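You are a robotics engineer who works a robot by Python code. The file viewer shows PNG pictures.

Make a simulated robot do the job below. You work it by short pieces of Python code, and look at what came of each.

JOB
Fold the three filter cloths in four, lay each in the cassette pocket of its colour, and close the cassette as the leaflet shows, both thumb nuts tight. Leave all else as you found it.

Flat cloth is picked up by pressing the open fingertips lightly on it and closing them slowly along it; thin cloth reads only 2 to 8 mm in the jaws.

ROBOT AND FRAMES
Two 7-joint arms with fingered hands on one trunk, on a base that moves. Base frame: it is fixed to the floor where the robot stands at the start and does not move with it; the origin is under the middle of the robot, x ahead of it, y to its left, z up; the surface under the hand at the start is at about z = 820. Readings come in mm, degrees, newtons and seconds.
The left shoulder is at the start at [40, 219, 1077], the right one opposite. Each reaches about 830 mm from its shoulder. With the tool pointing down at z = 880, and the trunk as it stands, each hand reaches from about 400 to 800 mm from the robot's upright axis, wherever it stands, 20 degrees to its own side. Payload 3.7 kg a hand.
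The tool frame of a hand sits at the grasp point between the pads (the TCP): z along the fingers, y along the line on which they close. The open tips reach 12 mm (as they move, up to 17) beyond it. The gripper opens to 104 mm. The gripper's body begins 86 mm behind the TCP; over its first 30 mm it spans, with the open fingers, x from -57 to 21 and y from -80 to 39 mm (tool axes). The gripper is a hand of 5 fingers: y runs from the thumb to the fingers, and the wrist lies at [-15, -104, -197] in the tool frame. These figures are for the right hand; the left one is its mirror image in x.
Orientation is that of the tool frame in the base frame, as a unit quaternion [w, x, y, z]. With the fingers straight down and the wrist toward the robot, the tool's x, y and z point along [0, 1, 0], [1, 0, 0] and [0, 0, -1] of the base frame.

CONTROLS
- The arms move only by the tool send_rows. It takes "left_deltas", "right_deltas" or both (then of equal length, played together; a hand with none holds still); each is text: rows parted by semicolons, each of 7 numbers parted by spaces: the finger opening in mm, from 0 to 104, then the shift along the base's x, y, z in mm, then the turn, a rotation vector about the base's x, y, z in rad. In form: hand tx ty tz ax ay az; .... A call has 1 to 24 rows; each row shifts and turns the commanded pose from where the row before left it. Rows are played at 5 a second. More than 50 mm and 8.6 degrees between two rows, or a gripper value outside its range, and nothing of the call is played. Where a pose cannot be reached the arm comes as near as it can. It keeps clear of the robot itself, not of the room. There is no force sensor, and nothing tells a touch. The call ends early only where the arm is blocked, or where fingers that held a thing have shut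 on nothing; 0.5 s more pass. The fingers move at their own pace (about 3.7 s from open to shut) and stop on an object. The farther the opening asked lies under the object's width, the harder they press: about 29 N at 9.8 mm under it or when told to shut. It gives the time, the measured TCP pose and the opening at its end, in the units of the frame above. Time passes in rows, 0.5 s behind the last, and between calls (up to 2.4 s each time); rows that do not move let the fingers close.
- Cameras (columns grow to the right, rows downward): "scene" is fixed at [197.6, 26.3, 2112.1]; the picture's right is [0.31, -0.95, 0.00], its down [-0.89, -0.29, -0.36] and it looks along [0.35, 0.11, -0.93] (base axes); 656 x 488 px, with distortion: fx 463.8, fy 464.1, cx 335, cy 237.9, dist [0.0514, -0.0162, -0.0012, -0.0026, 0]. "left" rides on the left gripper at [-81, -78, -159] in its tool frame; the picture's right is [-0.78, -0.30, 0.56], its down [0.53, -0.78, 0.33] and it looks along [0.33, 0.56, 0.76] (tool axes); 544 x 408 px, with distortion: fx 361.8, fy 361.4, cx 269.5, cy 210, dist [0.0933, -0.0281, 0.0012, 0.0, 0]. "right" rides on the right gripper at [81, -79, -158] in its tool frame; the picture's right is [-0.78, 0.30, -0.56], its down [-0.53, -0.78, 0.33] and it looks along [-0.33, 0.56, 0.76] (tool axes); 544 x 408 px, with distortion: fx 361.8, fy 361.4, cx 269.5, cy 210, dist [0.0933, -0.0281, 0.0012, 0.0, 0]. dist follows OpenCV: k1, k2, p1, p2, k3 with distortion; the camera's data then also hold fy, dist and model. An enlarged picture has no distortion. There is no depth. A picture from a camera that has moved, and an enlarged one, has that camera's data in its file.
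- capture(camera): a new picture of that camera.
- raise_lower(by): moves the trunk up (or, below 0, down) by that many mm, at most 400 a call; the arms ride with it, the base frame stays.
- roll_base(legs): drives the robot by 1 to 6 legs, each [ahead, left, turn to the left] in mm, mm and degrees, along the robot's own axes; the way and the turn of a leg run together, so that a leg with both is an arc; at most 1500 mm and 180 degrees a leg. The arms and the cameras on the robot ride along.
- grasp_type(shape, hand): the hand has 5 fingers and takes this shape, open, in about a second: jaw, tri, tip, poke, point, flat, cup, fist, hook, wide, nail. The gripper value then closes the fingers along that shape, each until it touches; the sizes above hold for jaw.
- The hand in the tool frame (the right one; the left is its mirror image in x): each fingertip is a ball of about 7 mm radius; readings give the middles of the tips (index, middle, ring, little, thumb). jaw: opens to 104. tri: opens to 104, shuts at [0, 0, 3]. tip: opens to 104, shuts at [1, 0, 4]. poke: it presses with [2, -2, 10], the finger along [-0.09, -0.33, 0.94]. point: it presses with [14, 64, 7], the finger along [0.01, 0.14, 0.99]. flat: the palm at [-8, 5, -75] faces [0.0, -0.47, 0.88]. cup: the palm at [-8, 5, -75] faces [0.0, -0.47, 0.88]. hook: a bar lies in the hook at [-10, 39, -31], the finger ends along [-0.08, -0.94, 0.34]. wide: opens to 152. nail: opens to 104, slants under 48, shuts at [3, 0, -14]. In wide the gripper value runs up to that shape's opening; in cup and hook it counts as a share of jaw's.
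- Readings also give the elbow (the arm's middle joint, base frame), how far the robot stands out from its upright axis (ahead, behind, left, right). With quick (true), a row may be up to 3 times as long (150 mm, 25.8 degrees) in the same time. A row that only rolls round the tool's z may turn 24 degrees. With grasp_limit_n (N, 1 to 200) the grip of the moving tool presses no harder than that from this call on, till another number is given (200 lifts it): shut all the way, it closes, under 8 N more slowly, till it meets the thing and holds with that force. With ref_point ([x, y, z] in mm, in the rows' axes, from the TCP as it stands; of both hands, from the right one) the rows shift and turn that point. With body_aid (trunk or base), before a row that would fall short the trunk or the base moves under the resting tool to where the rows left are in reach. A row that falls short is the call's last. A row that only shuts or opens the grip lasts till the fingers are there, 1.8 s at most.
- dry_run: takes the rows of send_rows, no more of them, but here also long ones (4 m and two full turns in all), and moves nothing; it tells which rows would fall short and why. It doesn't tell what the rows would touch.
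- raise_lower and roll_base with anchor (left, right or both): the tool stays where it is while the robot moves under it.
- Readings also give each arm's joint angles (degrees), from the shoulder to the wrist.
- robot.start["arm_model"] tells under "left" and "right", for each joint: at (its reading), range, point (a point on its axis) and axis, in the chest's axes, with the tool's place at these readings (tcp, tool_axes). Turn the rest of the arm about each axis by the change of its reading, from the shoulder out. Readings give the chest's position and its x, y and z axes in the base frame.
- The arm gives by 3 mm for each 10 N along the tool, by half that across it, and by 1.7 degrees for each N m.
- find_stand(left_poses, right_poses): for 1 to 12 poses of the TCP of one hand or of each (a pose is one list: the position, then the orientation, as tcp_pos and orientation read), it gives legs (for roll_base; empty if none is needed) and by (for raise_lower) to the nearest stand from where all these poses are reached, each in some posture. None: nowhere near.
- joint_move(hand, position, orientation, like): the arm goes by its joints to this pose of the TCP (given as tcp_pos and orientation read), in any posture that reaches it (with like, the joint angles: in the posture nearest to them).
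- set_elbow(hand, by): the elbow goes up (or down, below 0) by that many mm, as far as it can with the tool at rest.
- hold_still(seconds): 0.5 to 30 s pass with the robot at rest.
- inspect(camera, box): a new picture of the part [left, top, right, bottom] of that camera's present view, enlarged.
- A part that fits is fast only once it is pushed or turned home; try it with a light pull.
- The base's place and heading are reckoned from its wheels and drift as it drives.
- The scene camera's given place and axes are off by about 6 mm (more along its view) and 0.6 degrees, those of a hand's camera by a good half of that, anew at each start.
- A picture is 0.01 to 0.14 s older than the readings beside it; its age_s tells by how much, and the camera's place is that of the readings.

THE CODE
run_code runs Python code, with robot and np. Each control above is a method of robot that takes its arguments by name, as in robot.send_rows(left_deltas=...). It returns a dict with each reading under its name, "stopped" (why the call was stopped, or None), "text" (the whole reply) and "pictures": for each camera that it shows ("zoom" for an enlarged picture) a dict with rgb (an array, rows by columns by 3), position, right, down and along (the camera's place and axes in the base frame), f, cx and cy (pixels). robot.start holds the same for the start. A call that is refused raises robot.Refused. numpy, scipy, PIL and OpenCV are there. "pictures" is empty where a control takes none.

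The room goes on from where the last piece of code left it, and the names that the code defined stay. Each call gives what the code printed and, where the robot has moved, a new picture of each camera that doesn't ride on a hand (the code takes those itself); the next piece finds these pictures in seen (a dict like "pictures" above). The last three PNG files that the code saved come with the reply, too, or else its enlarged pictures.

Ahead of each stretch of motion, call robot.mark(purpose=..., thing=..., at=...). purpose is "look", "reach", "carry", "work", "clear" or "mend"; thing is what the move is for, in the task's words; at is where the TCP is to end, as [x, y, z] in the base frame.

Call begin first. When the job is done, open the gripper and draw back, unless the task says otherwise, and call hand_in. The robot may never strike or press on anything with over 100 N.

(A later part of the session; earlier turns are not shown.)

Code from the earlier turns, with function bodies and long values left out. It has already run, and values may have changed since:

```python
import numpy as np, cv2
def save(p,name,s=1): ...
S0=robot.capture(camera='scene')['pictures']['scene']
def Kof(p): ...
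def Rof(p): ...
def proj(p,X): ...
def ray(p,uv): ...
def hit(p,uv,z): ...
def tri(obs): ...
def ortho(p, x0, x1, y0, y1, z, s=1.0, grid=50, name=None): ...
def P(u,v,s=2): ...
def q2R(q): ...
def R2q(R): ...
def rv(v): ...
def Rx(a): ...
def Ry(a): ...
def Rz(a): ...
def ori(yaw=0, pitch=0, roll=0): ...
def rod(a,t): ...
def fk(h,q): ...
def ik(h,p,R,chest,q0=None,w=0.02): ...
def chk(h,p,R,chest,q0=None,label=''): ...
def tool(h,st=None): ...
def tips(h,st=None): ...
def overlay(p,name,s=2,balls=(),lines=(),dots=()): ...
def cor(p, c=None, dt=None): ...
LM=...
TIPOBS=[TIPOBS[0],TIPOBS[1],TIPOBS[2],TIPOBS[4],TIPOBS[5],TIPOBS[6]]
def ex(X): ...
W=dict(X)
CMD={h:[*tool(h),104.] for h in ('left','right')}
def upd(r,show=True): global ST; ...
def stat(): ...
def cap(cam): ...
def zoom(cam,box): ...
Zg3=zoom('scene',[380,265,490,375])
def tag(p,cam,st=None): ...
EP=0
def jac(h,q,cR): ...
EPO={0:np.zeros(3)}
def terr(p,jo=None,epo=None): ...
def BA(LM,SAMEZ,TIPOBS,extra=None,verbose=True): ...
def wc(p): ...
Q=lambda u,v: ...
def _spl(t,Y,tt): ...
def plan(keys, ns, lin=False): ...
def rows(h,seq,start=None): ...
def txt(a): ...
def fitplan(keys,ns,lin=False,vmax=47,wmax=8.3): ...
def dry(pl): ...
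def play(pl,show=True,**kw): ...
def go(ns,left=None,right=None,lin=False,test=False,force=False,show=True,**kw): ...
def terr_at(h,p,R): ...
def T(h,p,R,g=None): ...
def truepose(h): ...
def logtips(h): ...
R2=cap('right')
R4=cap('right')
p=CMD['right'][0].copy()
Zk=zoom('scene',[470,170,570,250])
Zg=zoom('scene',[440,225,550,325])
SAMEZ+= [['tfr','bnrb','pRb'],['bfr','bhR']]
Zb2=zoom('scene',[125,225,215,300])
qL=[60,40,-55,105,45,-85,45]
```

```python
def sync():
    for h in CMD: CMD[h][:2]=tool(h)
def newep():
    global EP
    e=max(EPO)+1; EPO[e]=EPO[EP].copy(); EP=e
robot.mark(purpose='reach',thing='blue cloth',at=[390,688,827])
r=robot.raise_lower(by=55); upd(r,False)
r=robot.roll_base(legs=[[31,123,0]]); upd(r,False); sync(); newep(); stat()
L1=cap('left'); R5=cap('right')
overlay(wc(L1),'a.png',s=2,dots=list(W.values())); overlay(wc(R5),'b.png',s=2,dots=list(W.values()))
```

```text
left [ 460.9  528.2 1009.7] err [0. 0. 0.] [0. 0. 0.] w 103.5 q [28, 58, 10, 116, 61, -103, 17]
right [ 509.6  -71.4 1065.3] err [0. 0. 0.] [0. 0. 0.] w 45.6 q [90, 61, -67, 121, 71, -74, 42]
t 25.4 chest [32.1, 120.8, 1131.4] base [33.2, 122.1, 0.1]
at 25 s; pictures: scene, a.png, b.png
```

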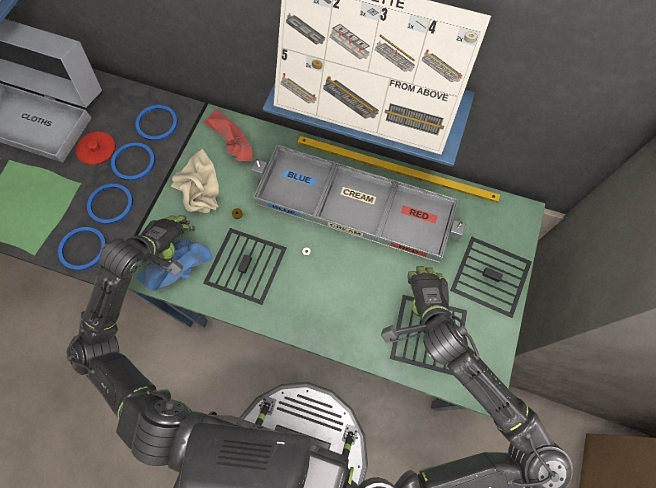

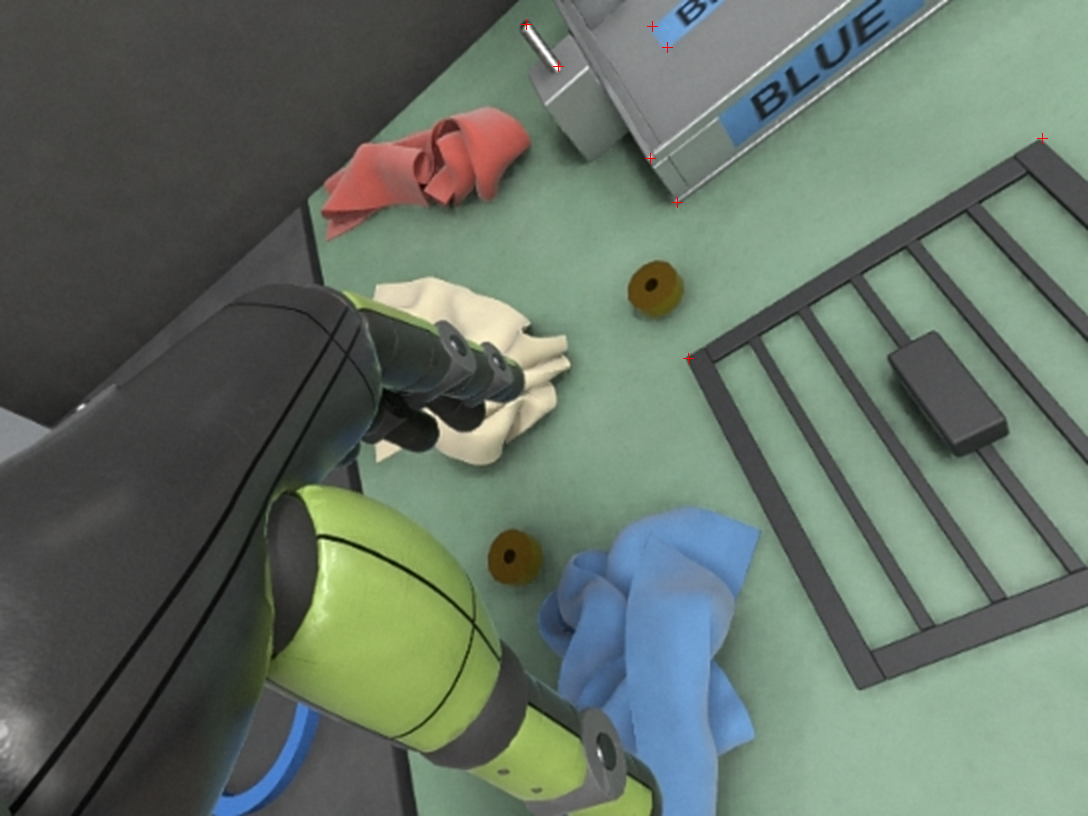

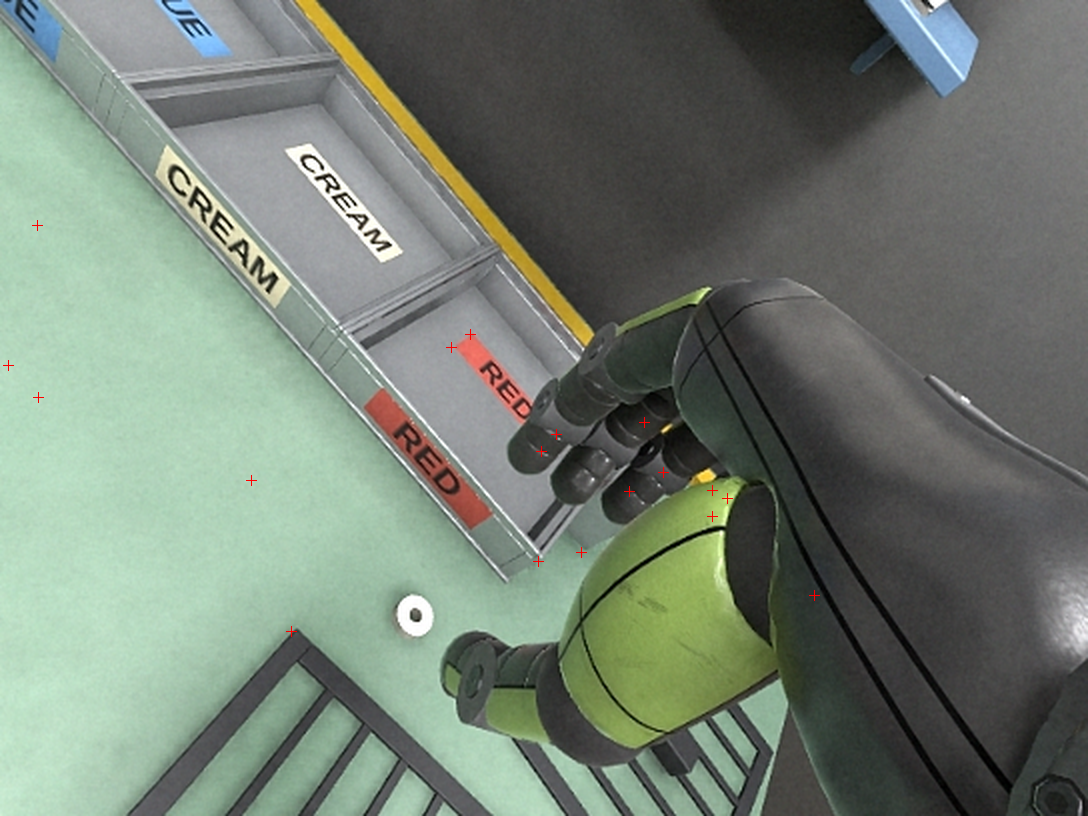

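```python
for n_,u in dict(sLt=(526,24),sLb=(557,67),cnl=(650,159),cnlb=(676,204),g1fl=(687,358),g1fr=(1040,139),bnl=(664,48),bfl=(650,27)).items(): LM[n_].append((L1,P(*u)))
for n_,u in dict(rfl=(473,335),rnl=(456,347),cnr=(540,561),g3fl=(296,629)).items(): LM[n_].append((R5,P(*u)))
LM['w2']=[(Zg3 if 'cam' in Zg3 else tag(Zg3,'scene'),P(549,143)),(R5,P(415,615))]; SAMEZ.append(['w1','w2'])
BA(LM,SAMEZ,TIPOBS,ex)
print('shelf',tri([(wc(S0),P(906,330)),(wc(R5),P(947,96))]),tri([(wc(S0),P(948,184)),(wc(R5),P(978,40))]))
ZT=W['tfr'][2]; print(ZT,W['w2'])
Zb3=zoom('scene',[128,228,222,300]); save(Zb3,'a.png',1.6)
Lz=zoom('left',[240,240,410,408]); save(Lz,'b.png',1.6)
```

```text
cost 21.11448995911816 n 323
{'scene': array([ -0.2 ,   3.78, -11.81,   0.06,  -0.09,   0.05]), 'left': array([ 2.5 , -0.65, -0.75,  0.01,  0.16, -0.02]), 'right': array([ 2.61,  0.62, -1.43, -0.07, -0.1 , -0.06])}
{'left': array([-0.01, -0.19, -0.08,  0.05,  0.11,  0.03,  0.02]), 'right': array([ 0.07, -0.31,  0.38,  0.19,  0.16,  0.04, -0.  ])} {0: array([0., 0., 0.]), 1: array([-1.5 ,  0.45, -0.04])}
('right', (429.1, 3.8, 996.4)) [-0.26  0.06 -0.16  0.06  0.02  0.01]
('left', (429.3, 409.6, 954.6)) [-0.08 -0.21 -0.1   0.02 -0.    0.01]
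('right', (523.9, 121.3, 939.8)) [ 0.15  0.13  0.03 -0.01 -0.   -0.01]
('right', (526.0, 116.3, 837.1)) [ 0.19  0.04 -0.02  0.03 -0.05  0.02]
('left', (460.9, 528.2, 1009.7)) [ 0.2  -0.14  0.09 -0.03  0.01 -0.02]
('right', (509.6, -71.4, 1065.3)) [-0.2   0.14  0.08 -0.    0.01  0.06]
('right', (707.8, -291.6, 832.0)) [ 0.14  0.01  0.05  0.01  0.03 -0.05]
shelf (array([ 804.1,  -67.4, 1169. ]), array([0.6, 0.6])) (array([1014.1,  -69.7, 1178.7]), array([0.2, 0.2]))
815.3824822916075 [ 623.40013828 -101.20891218  825.11793763]
at 25 s; pictures: a.png, b.png
```

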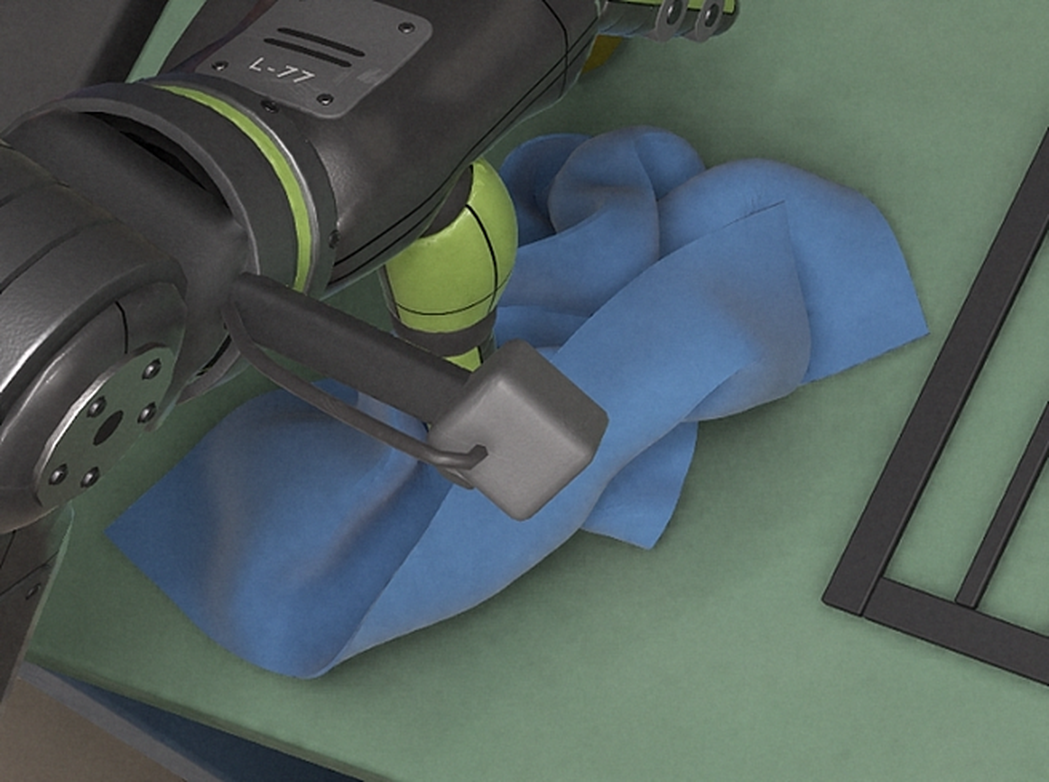

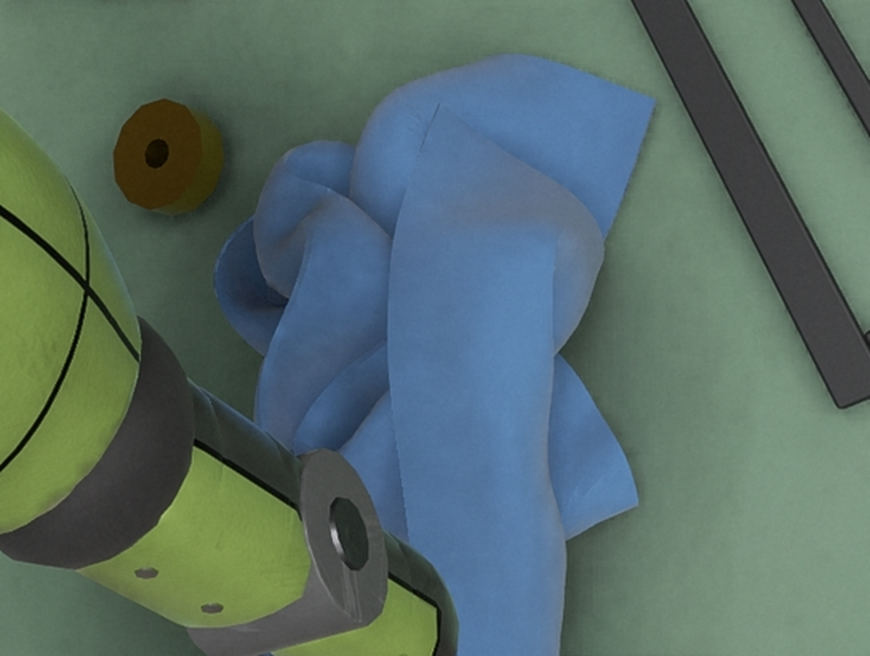

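```python
A=hit(wc(Zb3),P(107,533,1.6),ZT+1); print(A)
def u2(a): return np.array([np.cos(np.radians(a)),np.sin(np.radians(a)),0])
yaw=-67; c=A+20*u2(yaw); 
kA=T('left',[c[0],c[1],ZT+11],ori(yaw,2.5),32); print(kA[0])
robot.mark(purpose='reach',thing='blue cloth corner',at=kA[0].round().tolist())
r=go([9,5],left=[(kA[0]+[5,-15,85],ori(-60,2.5),32),(kA[0]+[0,0,22],kA[1],32)]); logtips('left')
def handview(h,name,s=2,box=None,**kw):
    p=cap(h) if box is None else zoom(h,box); tp_,tR_=truepose(h)
    overlay(wc(p),name,s=s,balls=[(tp_+tR_@t,7) for t in p['tips']],**kw); return p
L2=handview('left','a.png',dots=[A,c])
```

```text
[383.85991872 693.71447563 816.38248229]
[392.58230692 676.83315363 827.64725848]
left [391.7 676.8 851.5] err [-0.9 -0.   1.9] [-0.2 -0.1 -0. ] w 32.9 q [10, 66, 12, 64, 98, -100, -89]
right [ 509.6  -71.3 1065.4] err [0.  0.1 0.1] [0. 0. 0.] w 45.6 q [90, 61, -67, 121, 71, -74, 42]
t 29.4 chest [32.1, 121.2, 1130.7] base [33.2, 122.0, 0.1]
left jaw 32.9 [[-6.0, 23.0, 3.8], [10.7, 23.1, 3.6], [26.6, 23.3, 0.2], [42.4, 26.4, -12.1], [0.2, -24.1, 3.3]]
at 29 s; pictures: scene, a.png
```

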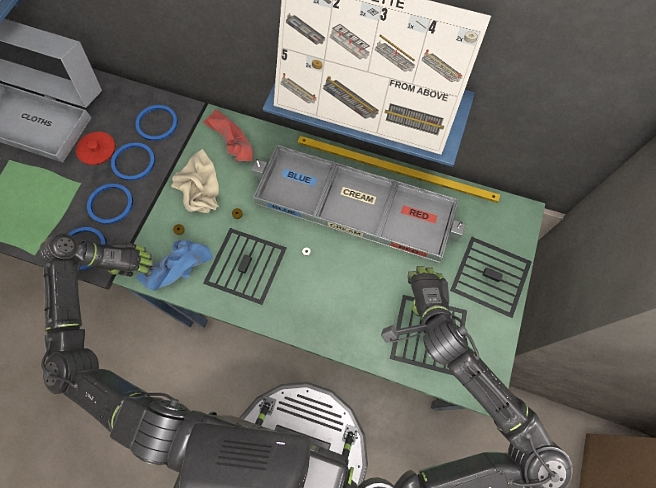

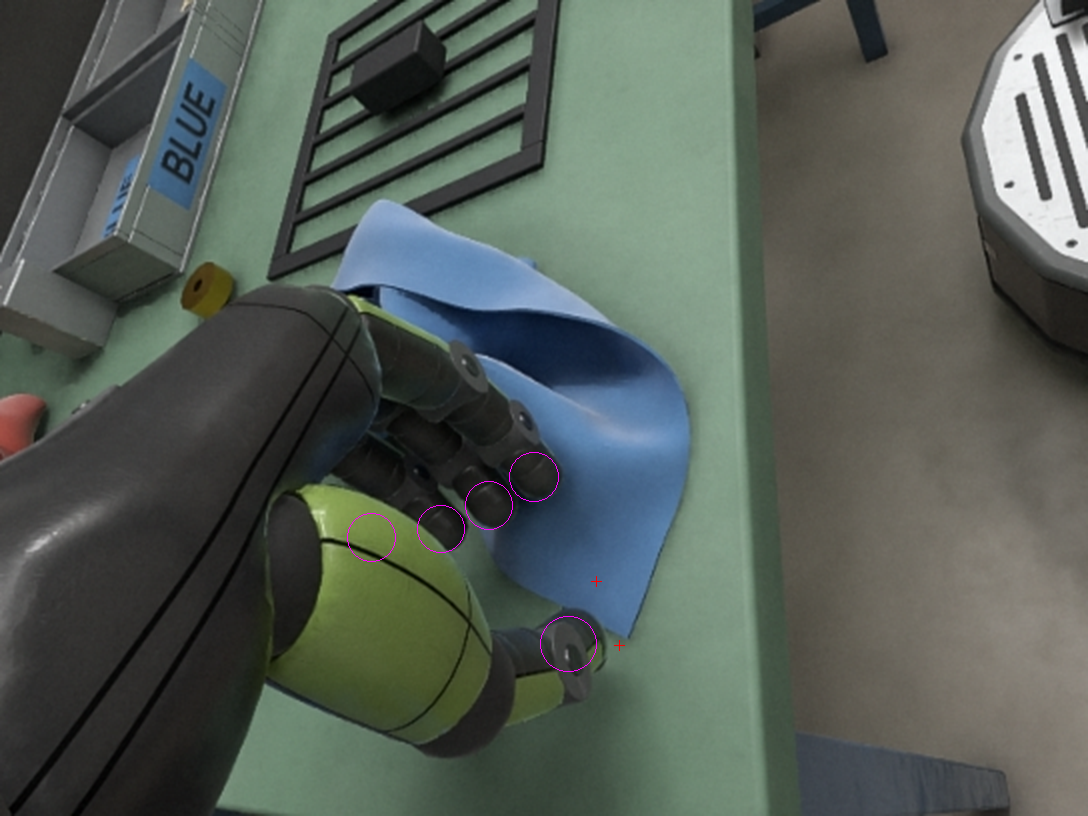

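```python
print(tri([(wc(Zb3),P(107,533,1.6)),(wc(L2),P(628,638))]), hit(wc(L2),P(628,638),ZT+1))
A2=hit(wc(L2),P(628,638),ZT+1); c=A2+19*u2(yaw)
kA=T('left',[c[0],c[1],ZT+10],ori(yaw,1),32); print(kA[0])
r=go([5],left=[kA]); logtips('left')
L3=handview('left','a.png',box=[200,200,380,370],s=1.6,dots=[A2,c])
```

```text
(array([382.4, 692.5, 816.8]), array([1.6, 1.6])) [380.98474872 691.72449741 816.38248229]
[389.40733861 675.73431067 826.67734161]
left [388.8 675.4 830.7] err [-0.6 -0.3  4. ] [-0.2  0.  -0. ] w 33.2 q [8, 65, 12, 65, 96, -98, -90]
right [ 509.4  -71.6 1065.5] err [-0.2 -0.2  0.2] [0. 0. 0.] w 45.6 q [90, 61, -67, 121, 71, -74, 42]
t 30.6 chest [31.8, 120.9, 1130.8] base [33.2, 122.0, 0.1]
left jaw 33.2 [[-6.0, 23.0, 3.8], [10.7, 23.1, 3.6], [26.6, 23.3, 0.2], [42.4, 26.4, -12.1], [0.2, -24.1, 3.3]]
at 31 s; pictures: scene, a.png
```

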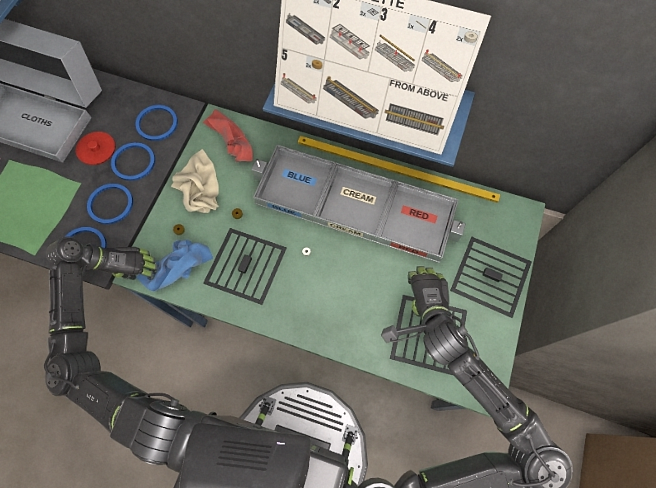

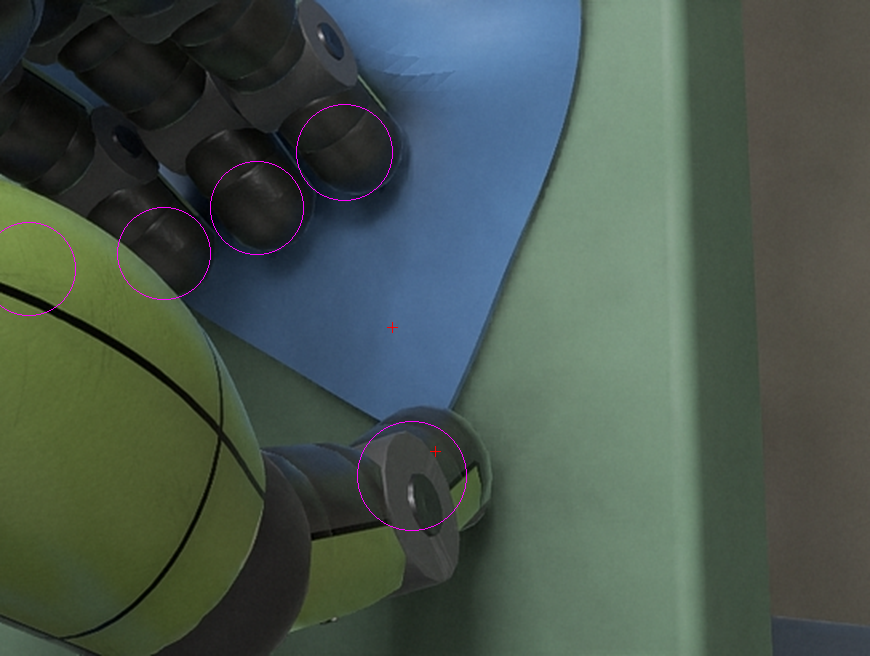

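```python
def pinch(hs,g0,steps=None,**kw):
    steps=steps or [g for g in np.arange(g0-4,11,-4)]+[0]
    pl={h:[(CMD[h][0].copy(),CMD[h][1],float(g)) for g in steps] for h in hs}
    return play(pl,**kw)
r=pinch(['left'],32,grasp_limit_n=200); logtips('left')
L4=handview('left','a.png',box=[200,200,380,370],s=1.6)
p=CMD['left'][0].copy()
robot.mark(purpose='carry',thing='blue cloth',at=[520,200,1230])
r=go([5],left=[(p+[8,-12,50],None,0)]); logtips('left')
L5=cap('left'); save(L5,'b.png',2)
```

```text
left [388.7 675.1 829.1] err [-0.7 -0.6  2.4] [-0.3 -0.  -0. ] w 6.5 q [8, 65, 12, 65, 96, -98, -90]
right [ 509.6  -71.4 1065.4] err [0.  0.  0.1] [0. 0. 0.] w 45.6 q [90, 61, -67, 121, 71, -74, 42]
t 32.5 chest [32.1, 121.1, 1130.7] base [33.2, 122.0, 0.1]
left jaw 6.5 [[-8.9, 7.5, 2.5], [9.8, 5.8, 1.1], [26.8, 6.5, -0.4], [43.4, 8.9, -11.8], [-1.4, 5.9, -4.5]]
STOPPED: stopped in row 2 (left hand): the held thing left the tool; the commanded pose is now the measured one
clock: 33.2
left_tcp_pos: [390.8, 671.8, 841.7]
left_orientation: [0.008, 0.98, 0.2, 0.002]
left_grip_width: 0.0
left_shape: jaw
left_fingertips: [[-8.1, 6.4, 4.2], [12.1, 2.6, 4.8], [27.6, 0.4, 1.1], [42.4, 0.5, -11.5], [0.7, 4.6, 1.8]]
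left_joint angles: [8.1, 65.3, 12.9, 66.4, 97.0, -98.8, -87.9]
left_elbow: [108.7, 628.9, 1006.9]
right_tcp_pos: [509.6, -71.4, 1065.4]
right_orientation: [0.052, 0.572, 0.815, 0.07]
right_grip_width: 45.6
right_shape: jaw
right_fingertips: [[5.6, 30.6, 3.2], [-10.9, 29.9, 4.3], [-27.1, 31.8, -0.2], [-43.6, 31.6, -12.7], [-0.4, -31.3, 3.3]]
right_joint angles:
left [390.8 671.8 841.7] err [0. 0. 0.] [0. 0. 0.] w 0.0 q [8, 65, 13, 66, 97, -99, -88]
right [ 509.6  -71.4 1065.4] err [0.  0.  0.1] [0. 0. 0.] w 45.6 q [90, 61, -67, 121, 71, -74, 42]
t 33.2 chest [32.1, 121.1, 1130.7] base [33.2, 122.0, 0.1]
left jaw 0.0 [[-8.1, 6.4, 4.2], [12.1, 2.6, 4.8], [27.6, 0.4, 1.1], [42.4, 0.5, -11.5], [0.7, 4.6, 1.8]]
at 33 s; pictures: scene, a.png, b.png
```

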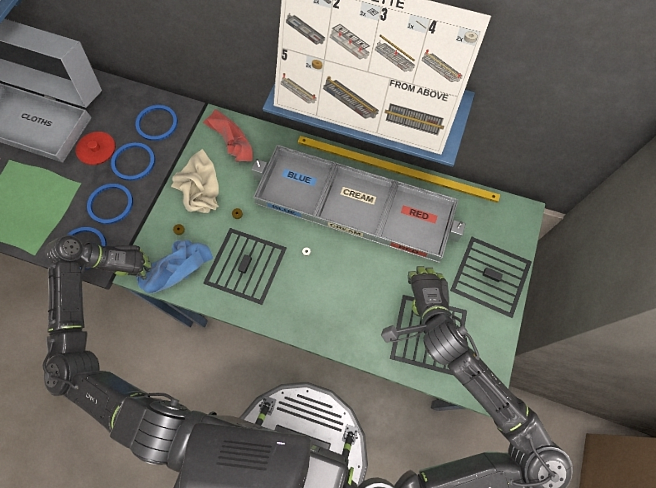

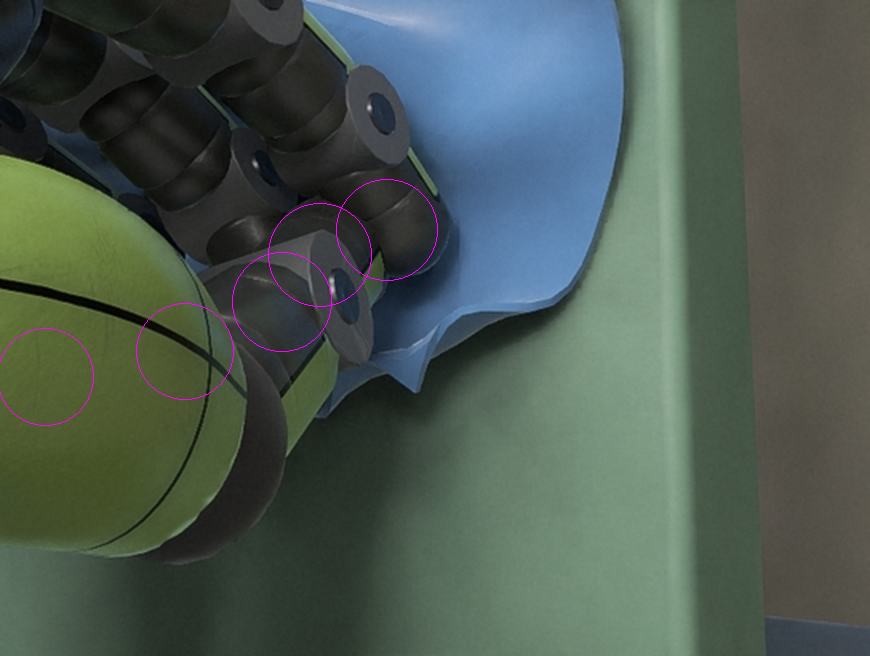

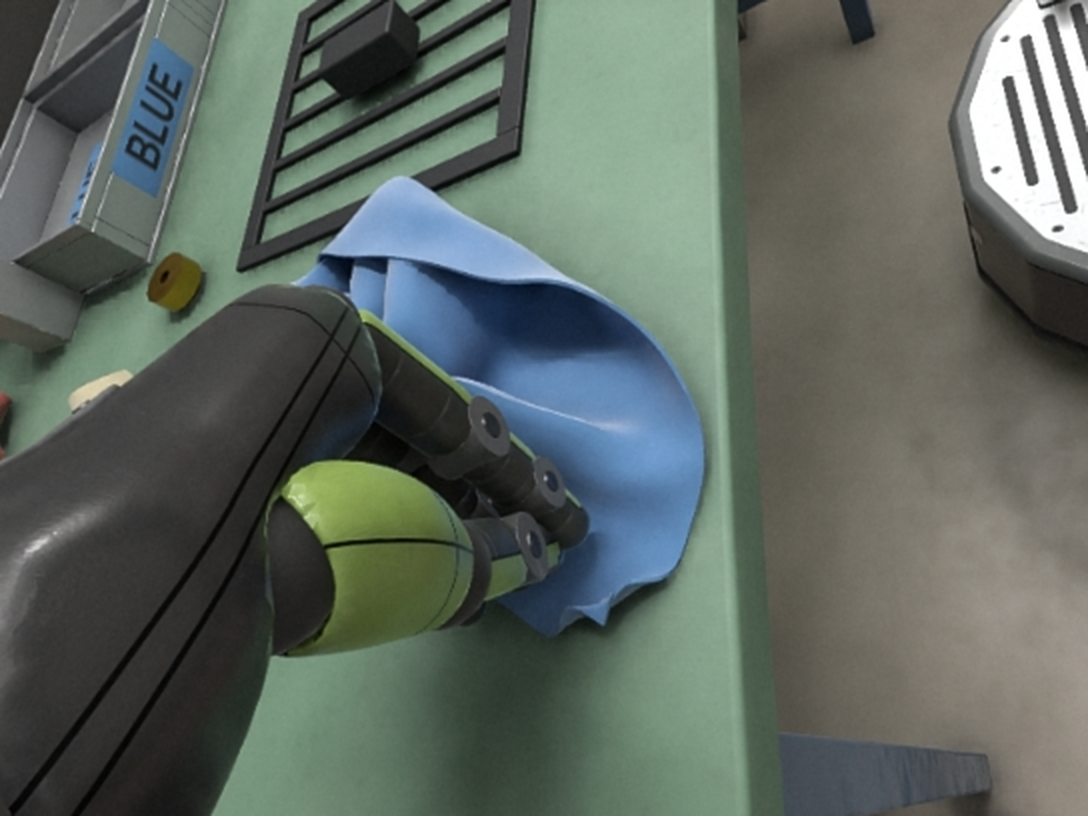

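```python
L6=zoom('left',[220,220,370,340]); save(L6,'a.png',1.8)
Zb4=zoom('scene',[125,232,215,300]); save(Zb4,'b.png',1.8)
ortho(wc(Zb4),340,560,500,740,817,4,grid=20,name='c.png')
```

```text
at 34 s; pictures: a.png, b.png, c.png
```

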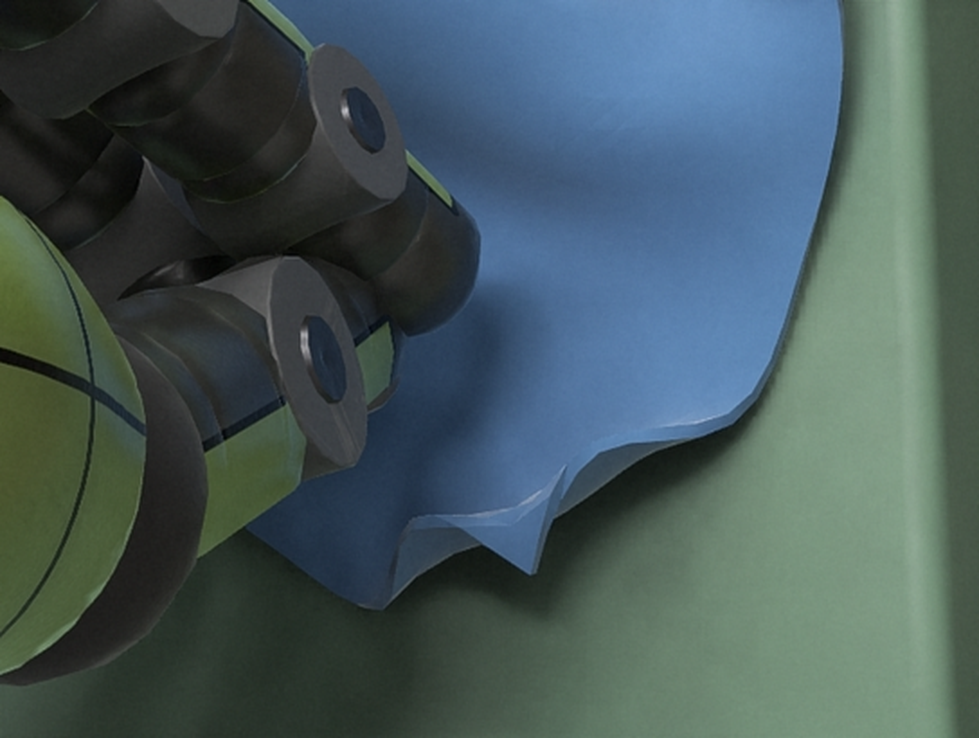

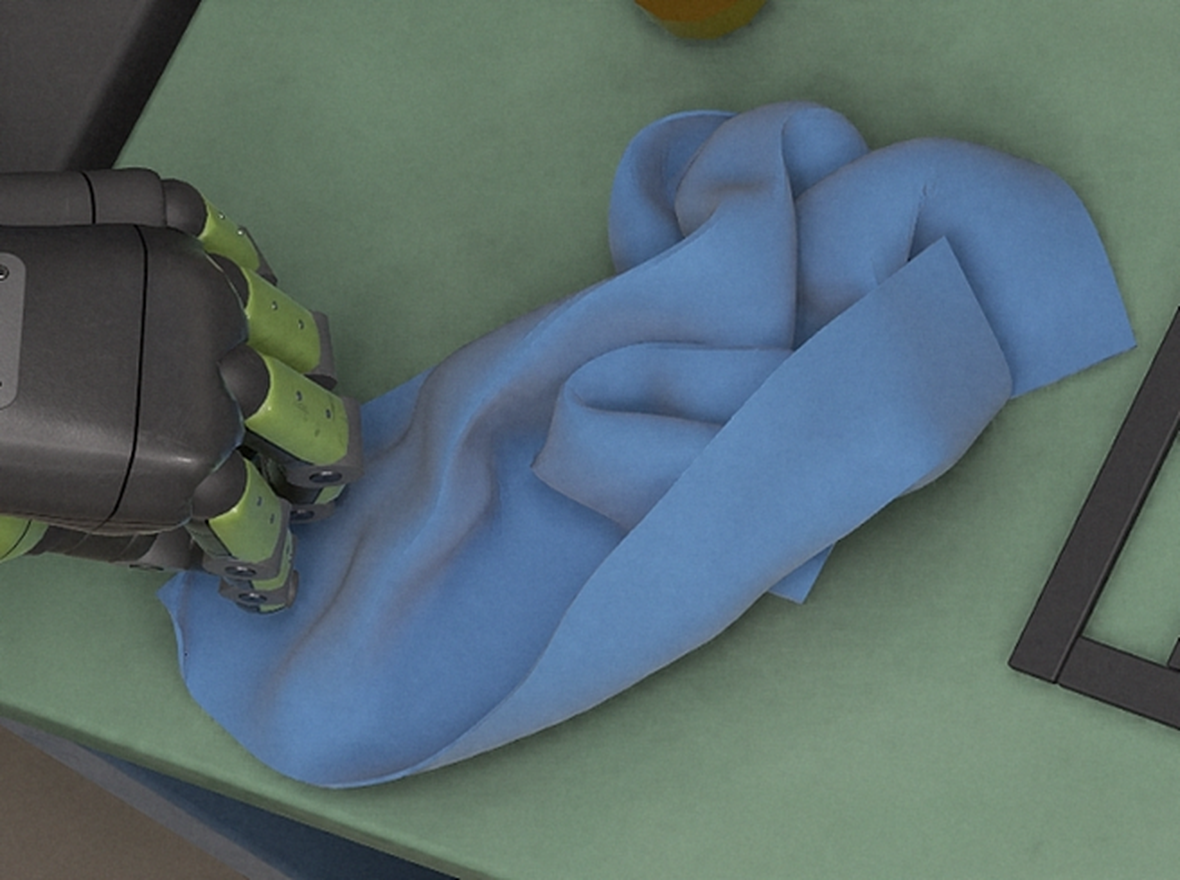

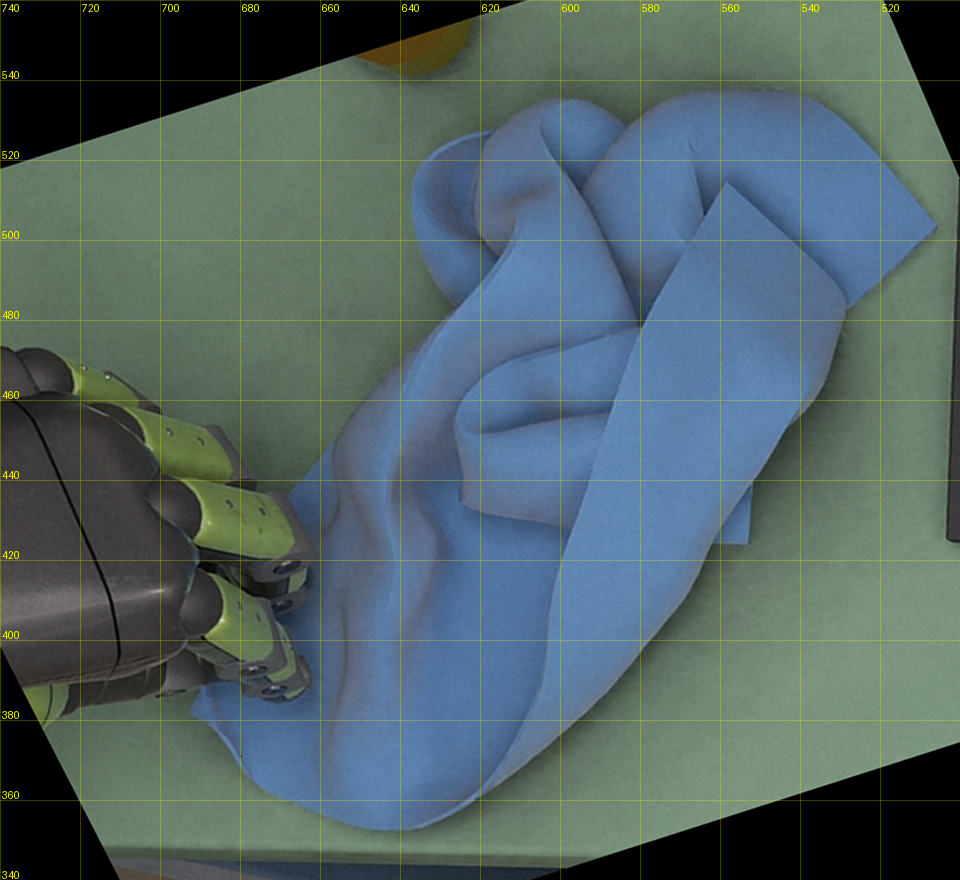

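```python
robot.mark(purpose='mend',thing='blue cloth corner',at=[394,659,828])
c=np.array([381,690,0])+33*u2(yaw)
kA=T('left',[c[0],c[1],ZT+11.5],ori(yaw,1),36); print(kA[0])
r=go([7,4],left=[(kA[0]+[0,0,20],kA[1],36),kA],grasp_limit_n=7); logtips('left')
L3=handview('left','a.png',box=[200,200,380,370],s=1.6)
r=pinch(['left'],36); logtips('left')
L4=handview('left','b.png',box=[200,200,380,370],s=1.6)
```

```text
[394.96341431 661.12927525 828.13912982]
left [395.1 661.2 831.4] err [0.1 0.1 3.3] [-0.1  0.  -0. ] w 35.6 q [8, 64, 12, 68, 96, -97, -87]
right [ 509.2  -72.3 1065.6] err [-0.4 -0.9  0.3] [0.1 0.1 0. ] w 45.6 q [90, 61, -67, 121, 71, -74, 42]
t 36.1 chest [31.2, 120.2, 1130.9] base [33.2, 122.0, 0.1]
left jaw 35.6 [[-6.3, 25.4, 3.6], [11.8, 24.8, 4.1], [27.8, 24.9, -0.3], [42.7, 28.2, -13.0], [0.4, -26.3, 3.1]]
left [395.6 660.8 829.6] err [ 0.6 -0.3  1.5] [-0.3 -0.2 -0. ] w 16.1 q [8, 64, 12, 68, 96, -97, -87]
right [ 509.5  -72.  1065.5] err [-0.1 -0.6  0.2] [0.1 0.1 0. ] w 45.6 q [90, 61, -67, 121, 71, -74, 42]
t 38.2 chest [31.6, 120.5, 1130.8] base [33.2, 122.0, 0.1]
left jaw 16.1 [[-5.4, 13.1, 3.2], [11.5, 12.8, 3.3], [27.0, 10.9, 0.7], [41.8, 13.3, -13.5], [-1.1, -6.7, 0.0]]
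at 38 s; pictures: scene, a.png, b.png
```

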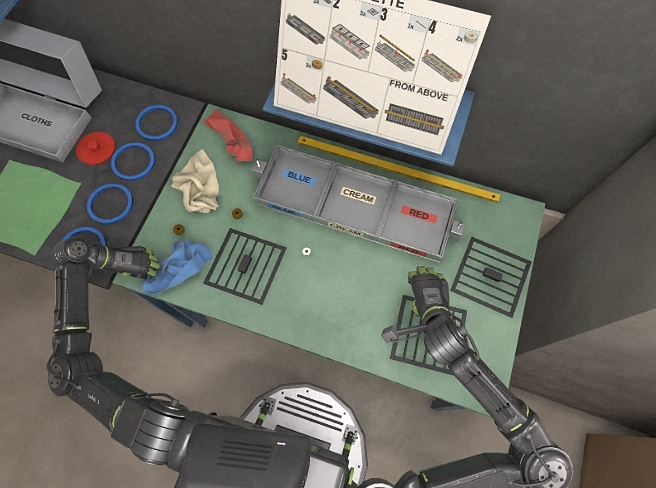

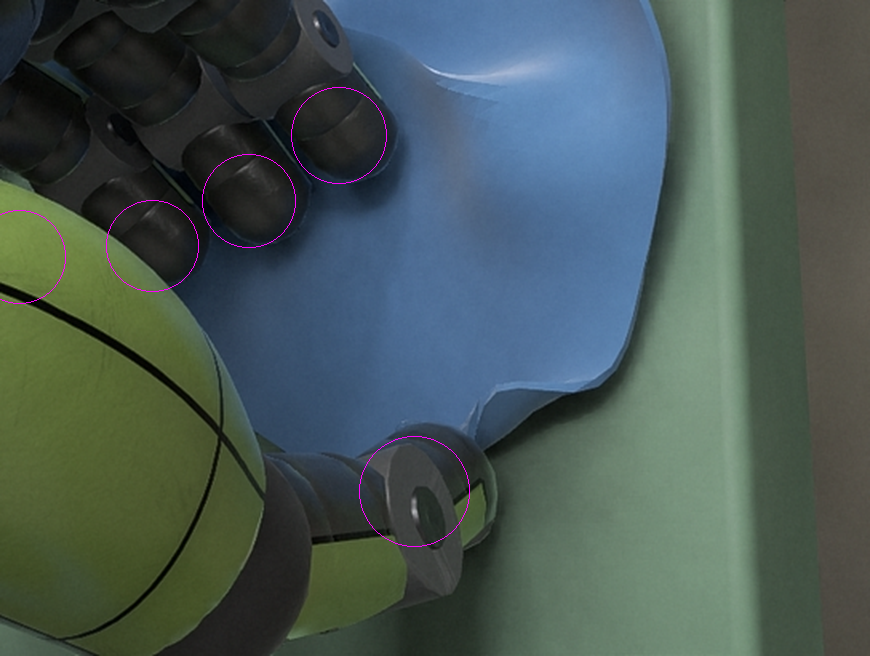

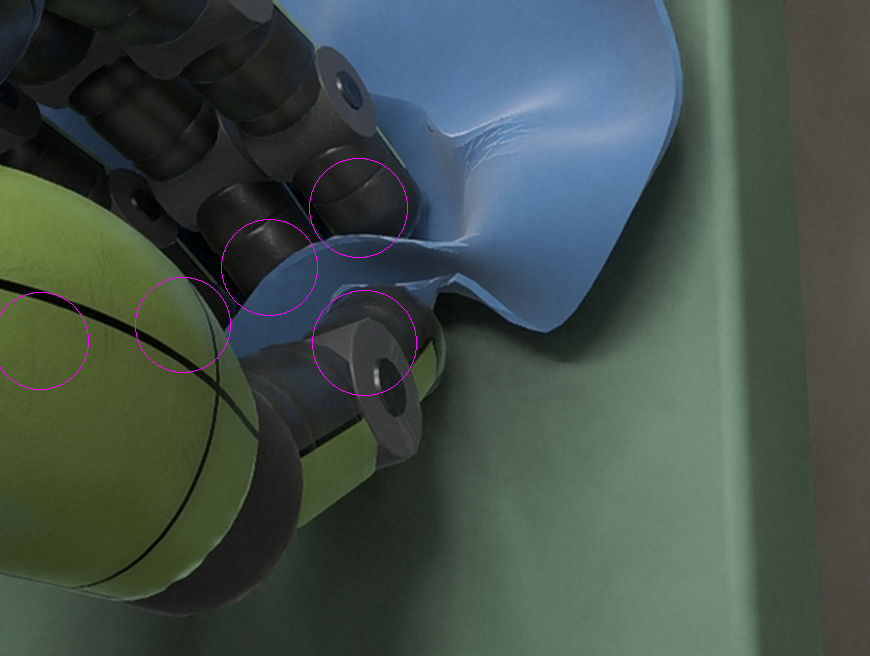

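```python
p=CMD['left'][0].copy()
robot.mark(purpose='carry',thing='blue cloth',at=[520,200,1230])
r=go([2,5],left=[(p+[0,0,3],None,0),(p+[8,-12,55],None,0)]); logtips('left')
L5=cap('left'); save(L5,'b.png',2)
```

```text
left [402.6 649.5 882.6] err [-0.4  0.4 -0.5] [-0.1  0.  -0. ] w 9.9 q [10, 67, 13, 73, 98, -100, -80]
right [ 510.   -71.5 1065.7] err [ 0.4 -0.1  0.4] [0. 0. 0.] w 45.6 q [90, 61, -67, 121, 71, -74, 42]
t 40.1 chest [32.0, 121.1, 1130.8] base [33.2, 122.0, 0.1]
left jaw 9.9 [[-6.5, 10.6, 3.8], [11.4, 10.0, 2.6], [27.8, 7.0, 0.2], [44.2, 9.3, -14.0], [-1.9, -4.0, 0.8]]
at 40 s; pictures: scene, b.png
```

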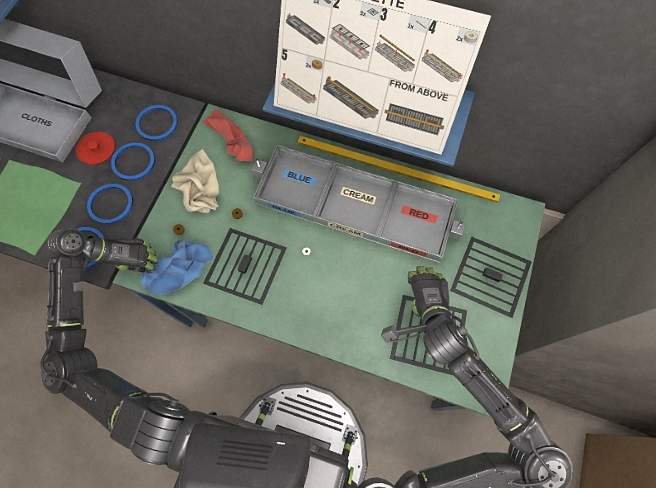

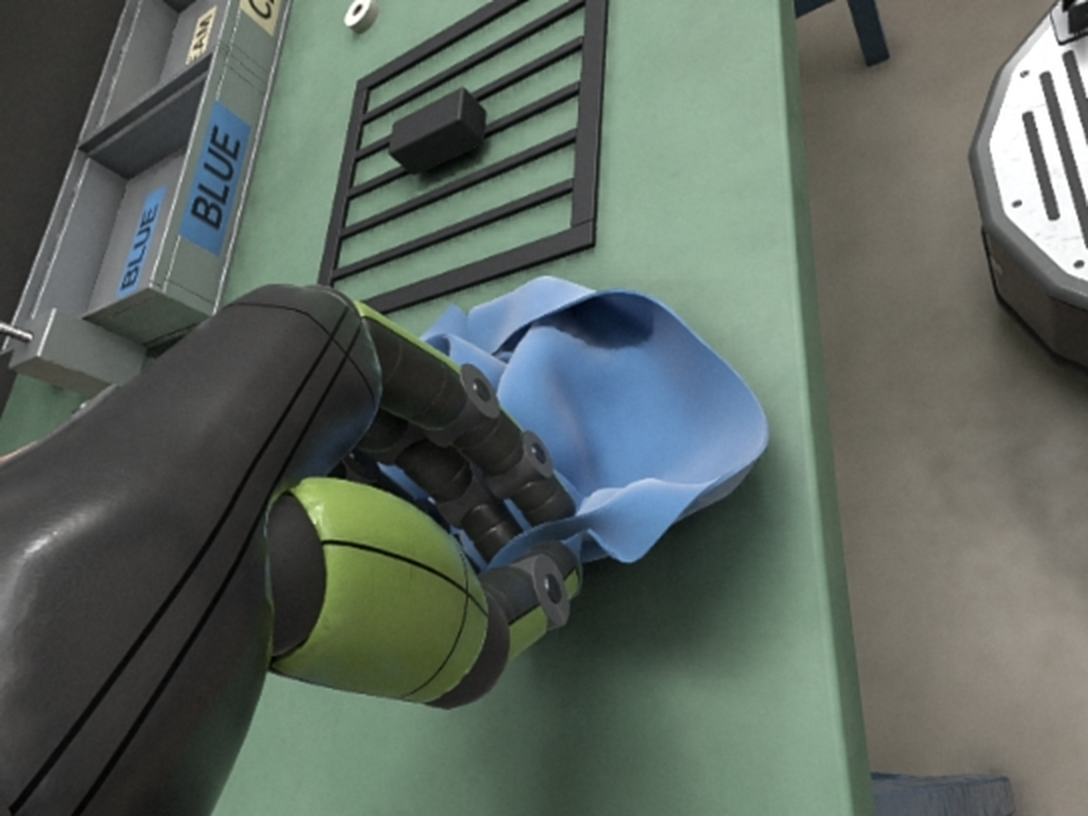

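```python
kl=[(np.array([440,600,1030.]),ori(-50,5,-10),0),(np.array([470,540,1190.]),ori(-25,10,-30),0),(np.array([530,190,1190.]),ori(0,10,-40),0)]
kr=[(np.array([505,-70,1060.]),ori(15,10,15),46),(np.array([500,-50,1020.]),ori(5,5,45),46),(np.array([500,0,975.]),ori(0,0,80),46)]
r=go([6,6,12],left=kl,right=kr); logtips('left')
Zh=zoom('scene',[255,190,375,310]); save(Zh,'a.png',1.6)
R6=cap('right'); save(R6,'b.png',2)
L6=cap('left'); save(L6,'c.png',2)
```

```text
left [ 530.3  190.5 1189.2] err [ 0.3  0.5 -0.8] [ 0.1  0.1 -0. ] w 9.9 q [81, 39, -40, 112, 69, -81, 74]
right [4.997e+02 1.000e-01 9.747e+02] err [-0.3  0.1 -0.3] [ 0.   0.3 -0.3] w 45.6 q [35, 65, -50, 115, 125, -11, 24]
t 46.8 chest [32.8, 119.6, 1131.3] base [33.2, 122.0, 0.1]
left jaw 9.9 [[-6.5, 10.6, 3.8], [11.4, 10.0, 2.6], [27.8, 7.0, 0.2], [44.2, 9.3, -14.0], [-1.9, -4.0, 0.8]]
at 48 s; pictures: scene, a.png, b.png, c.png
```

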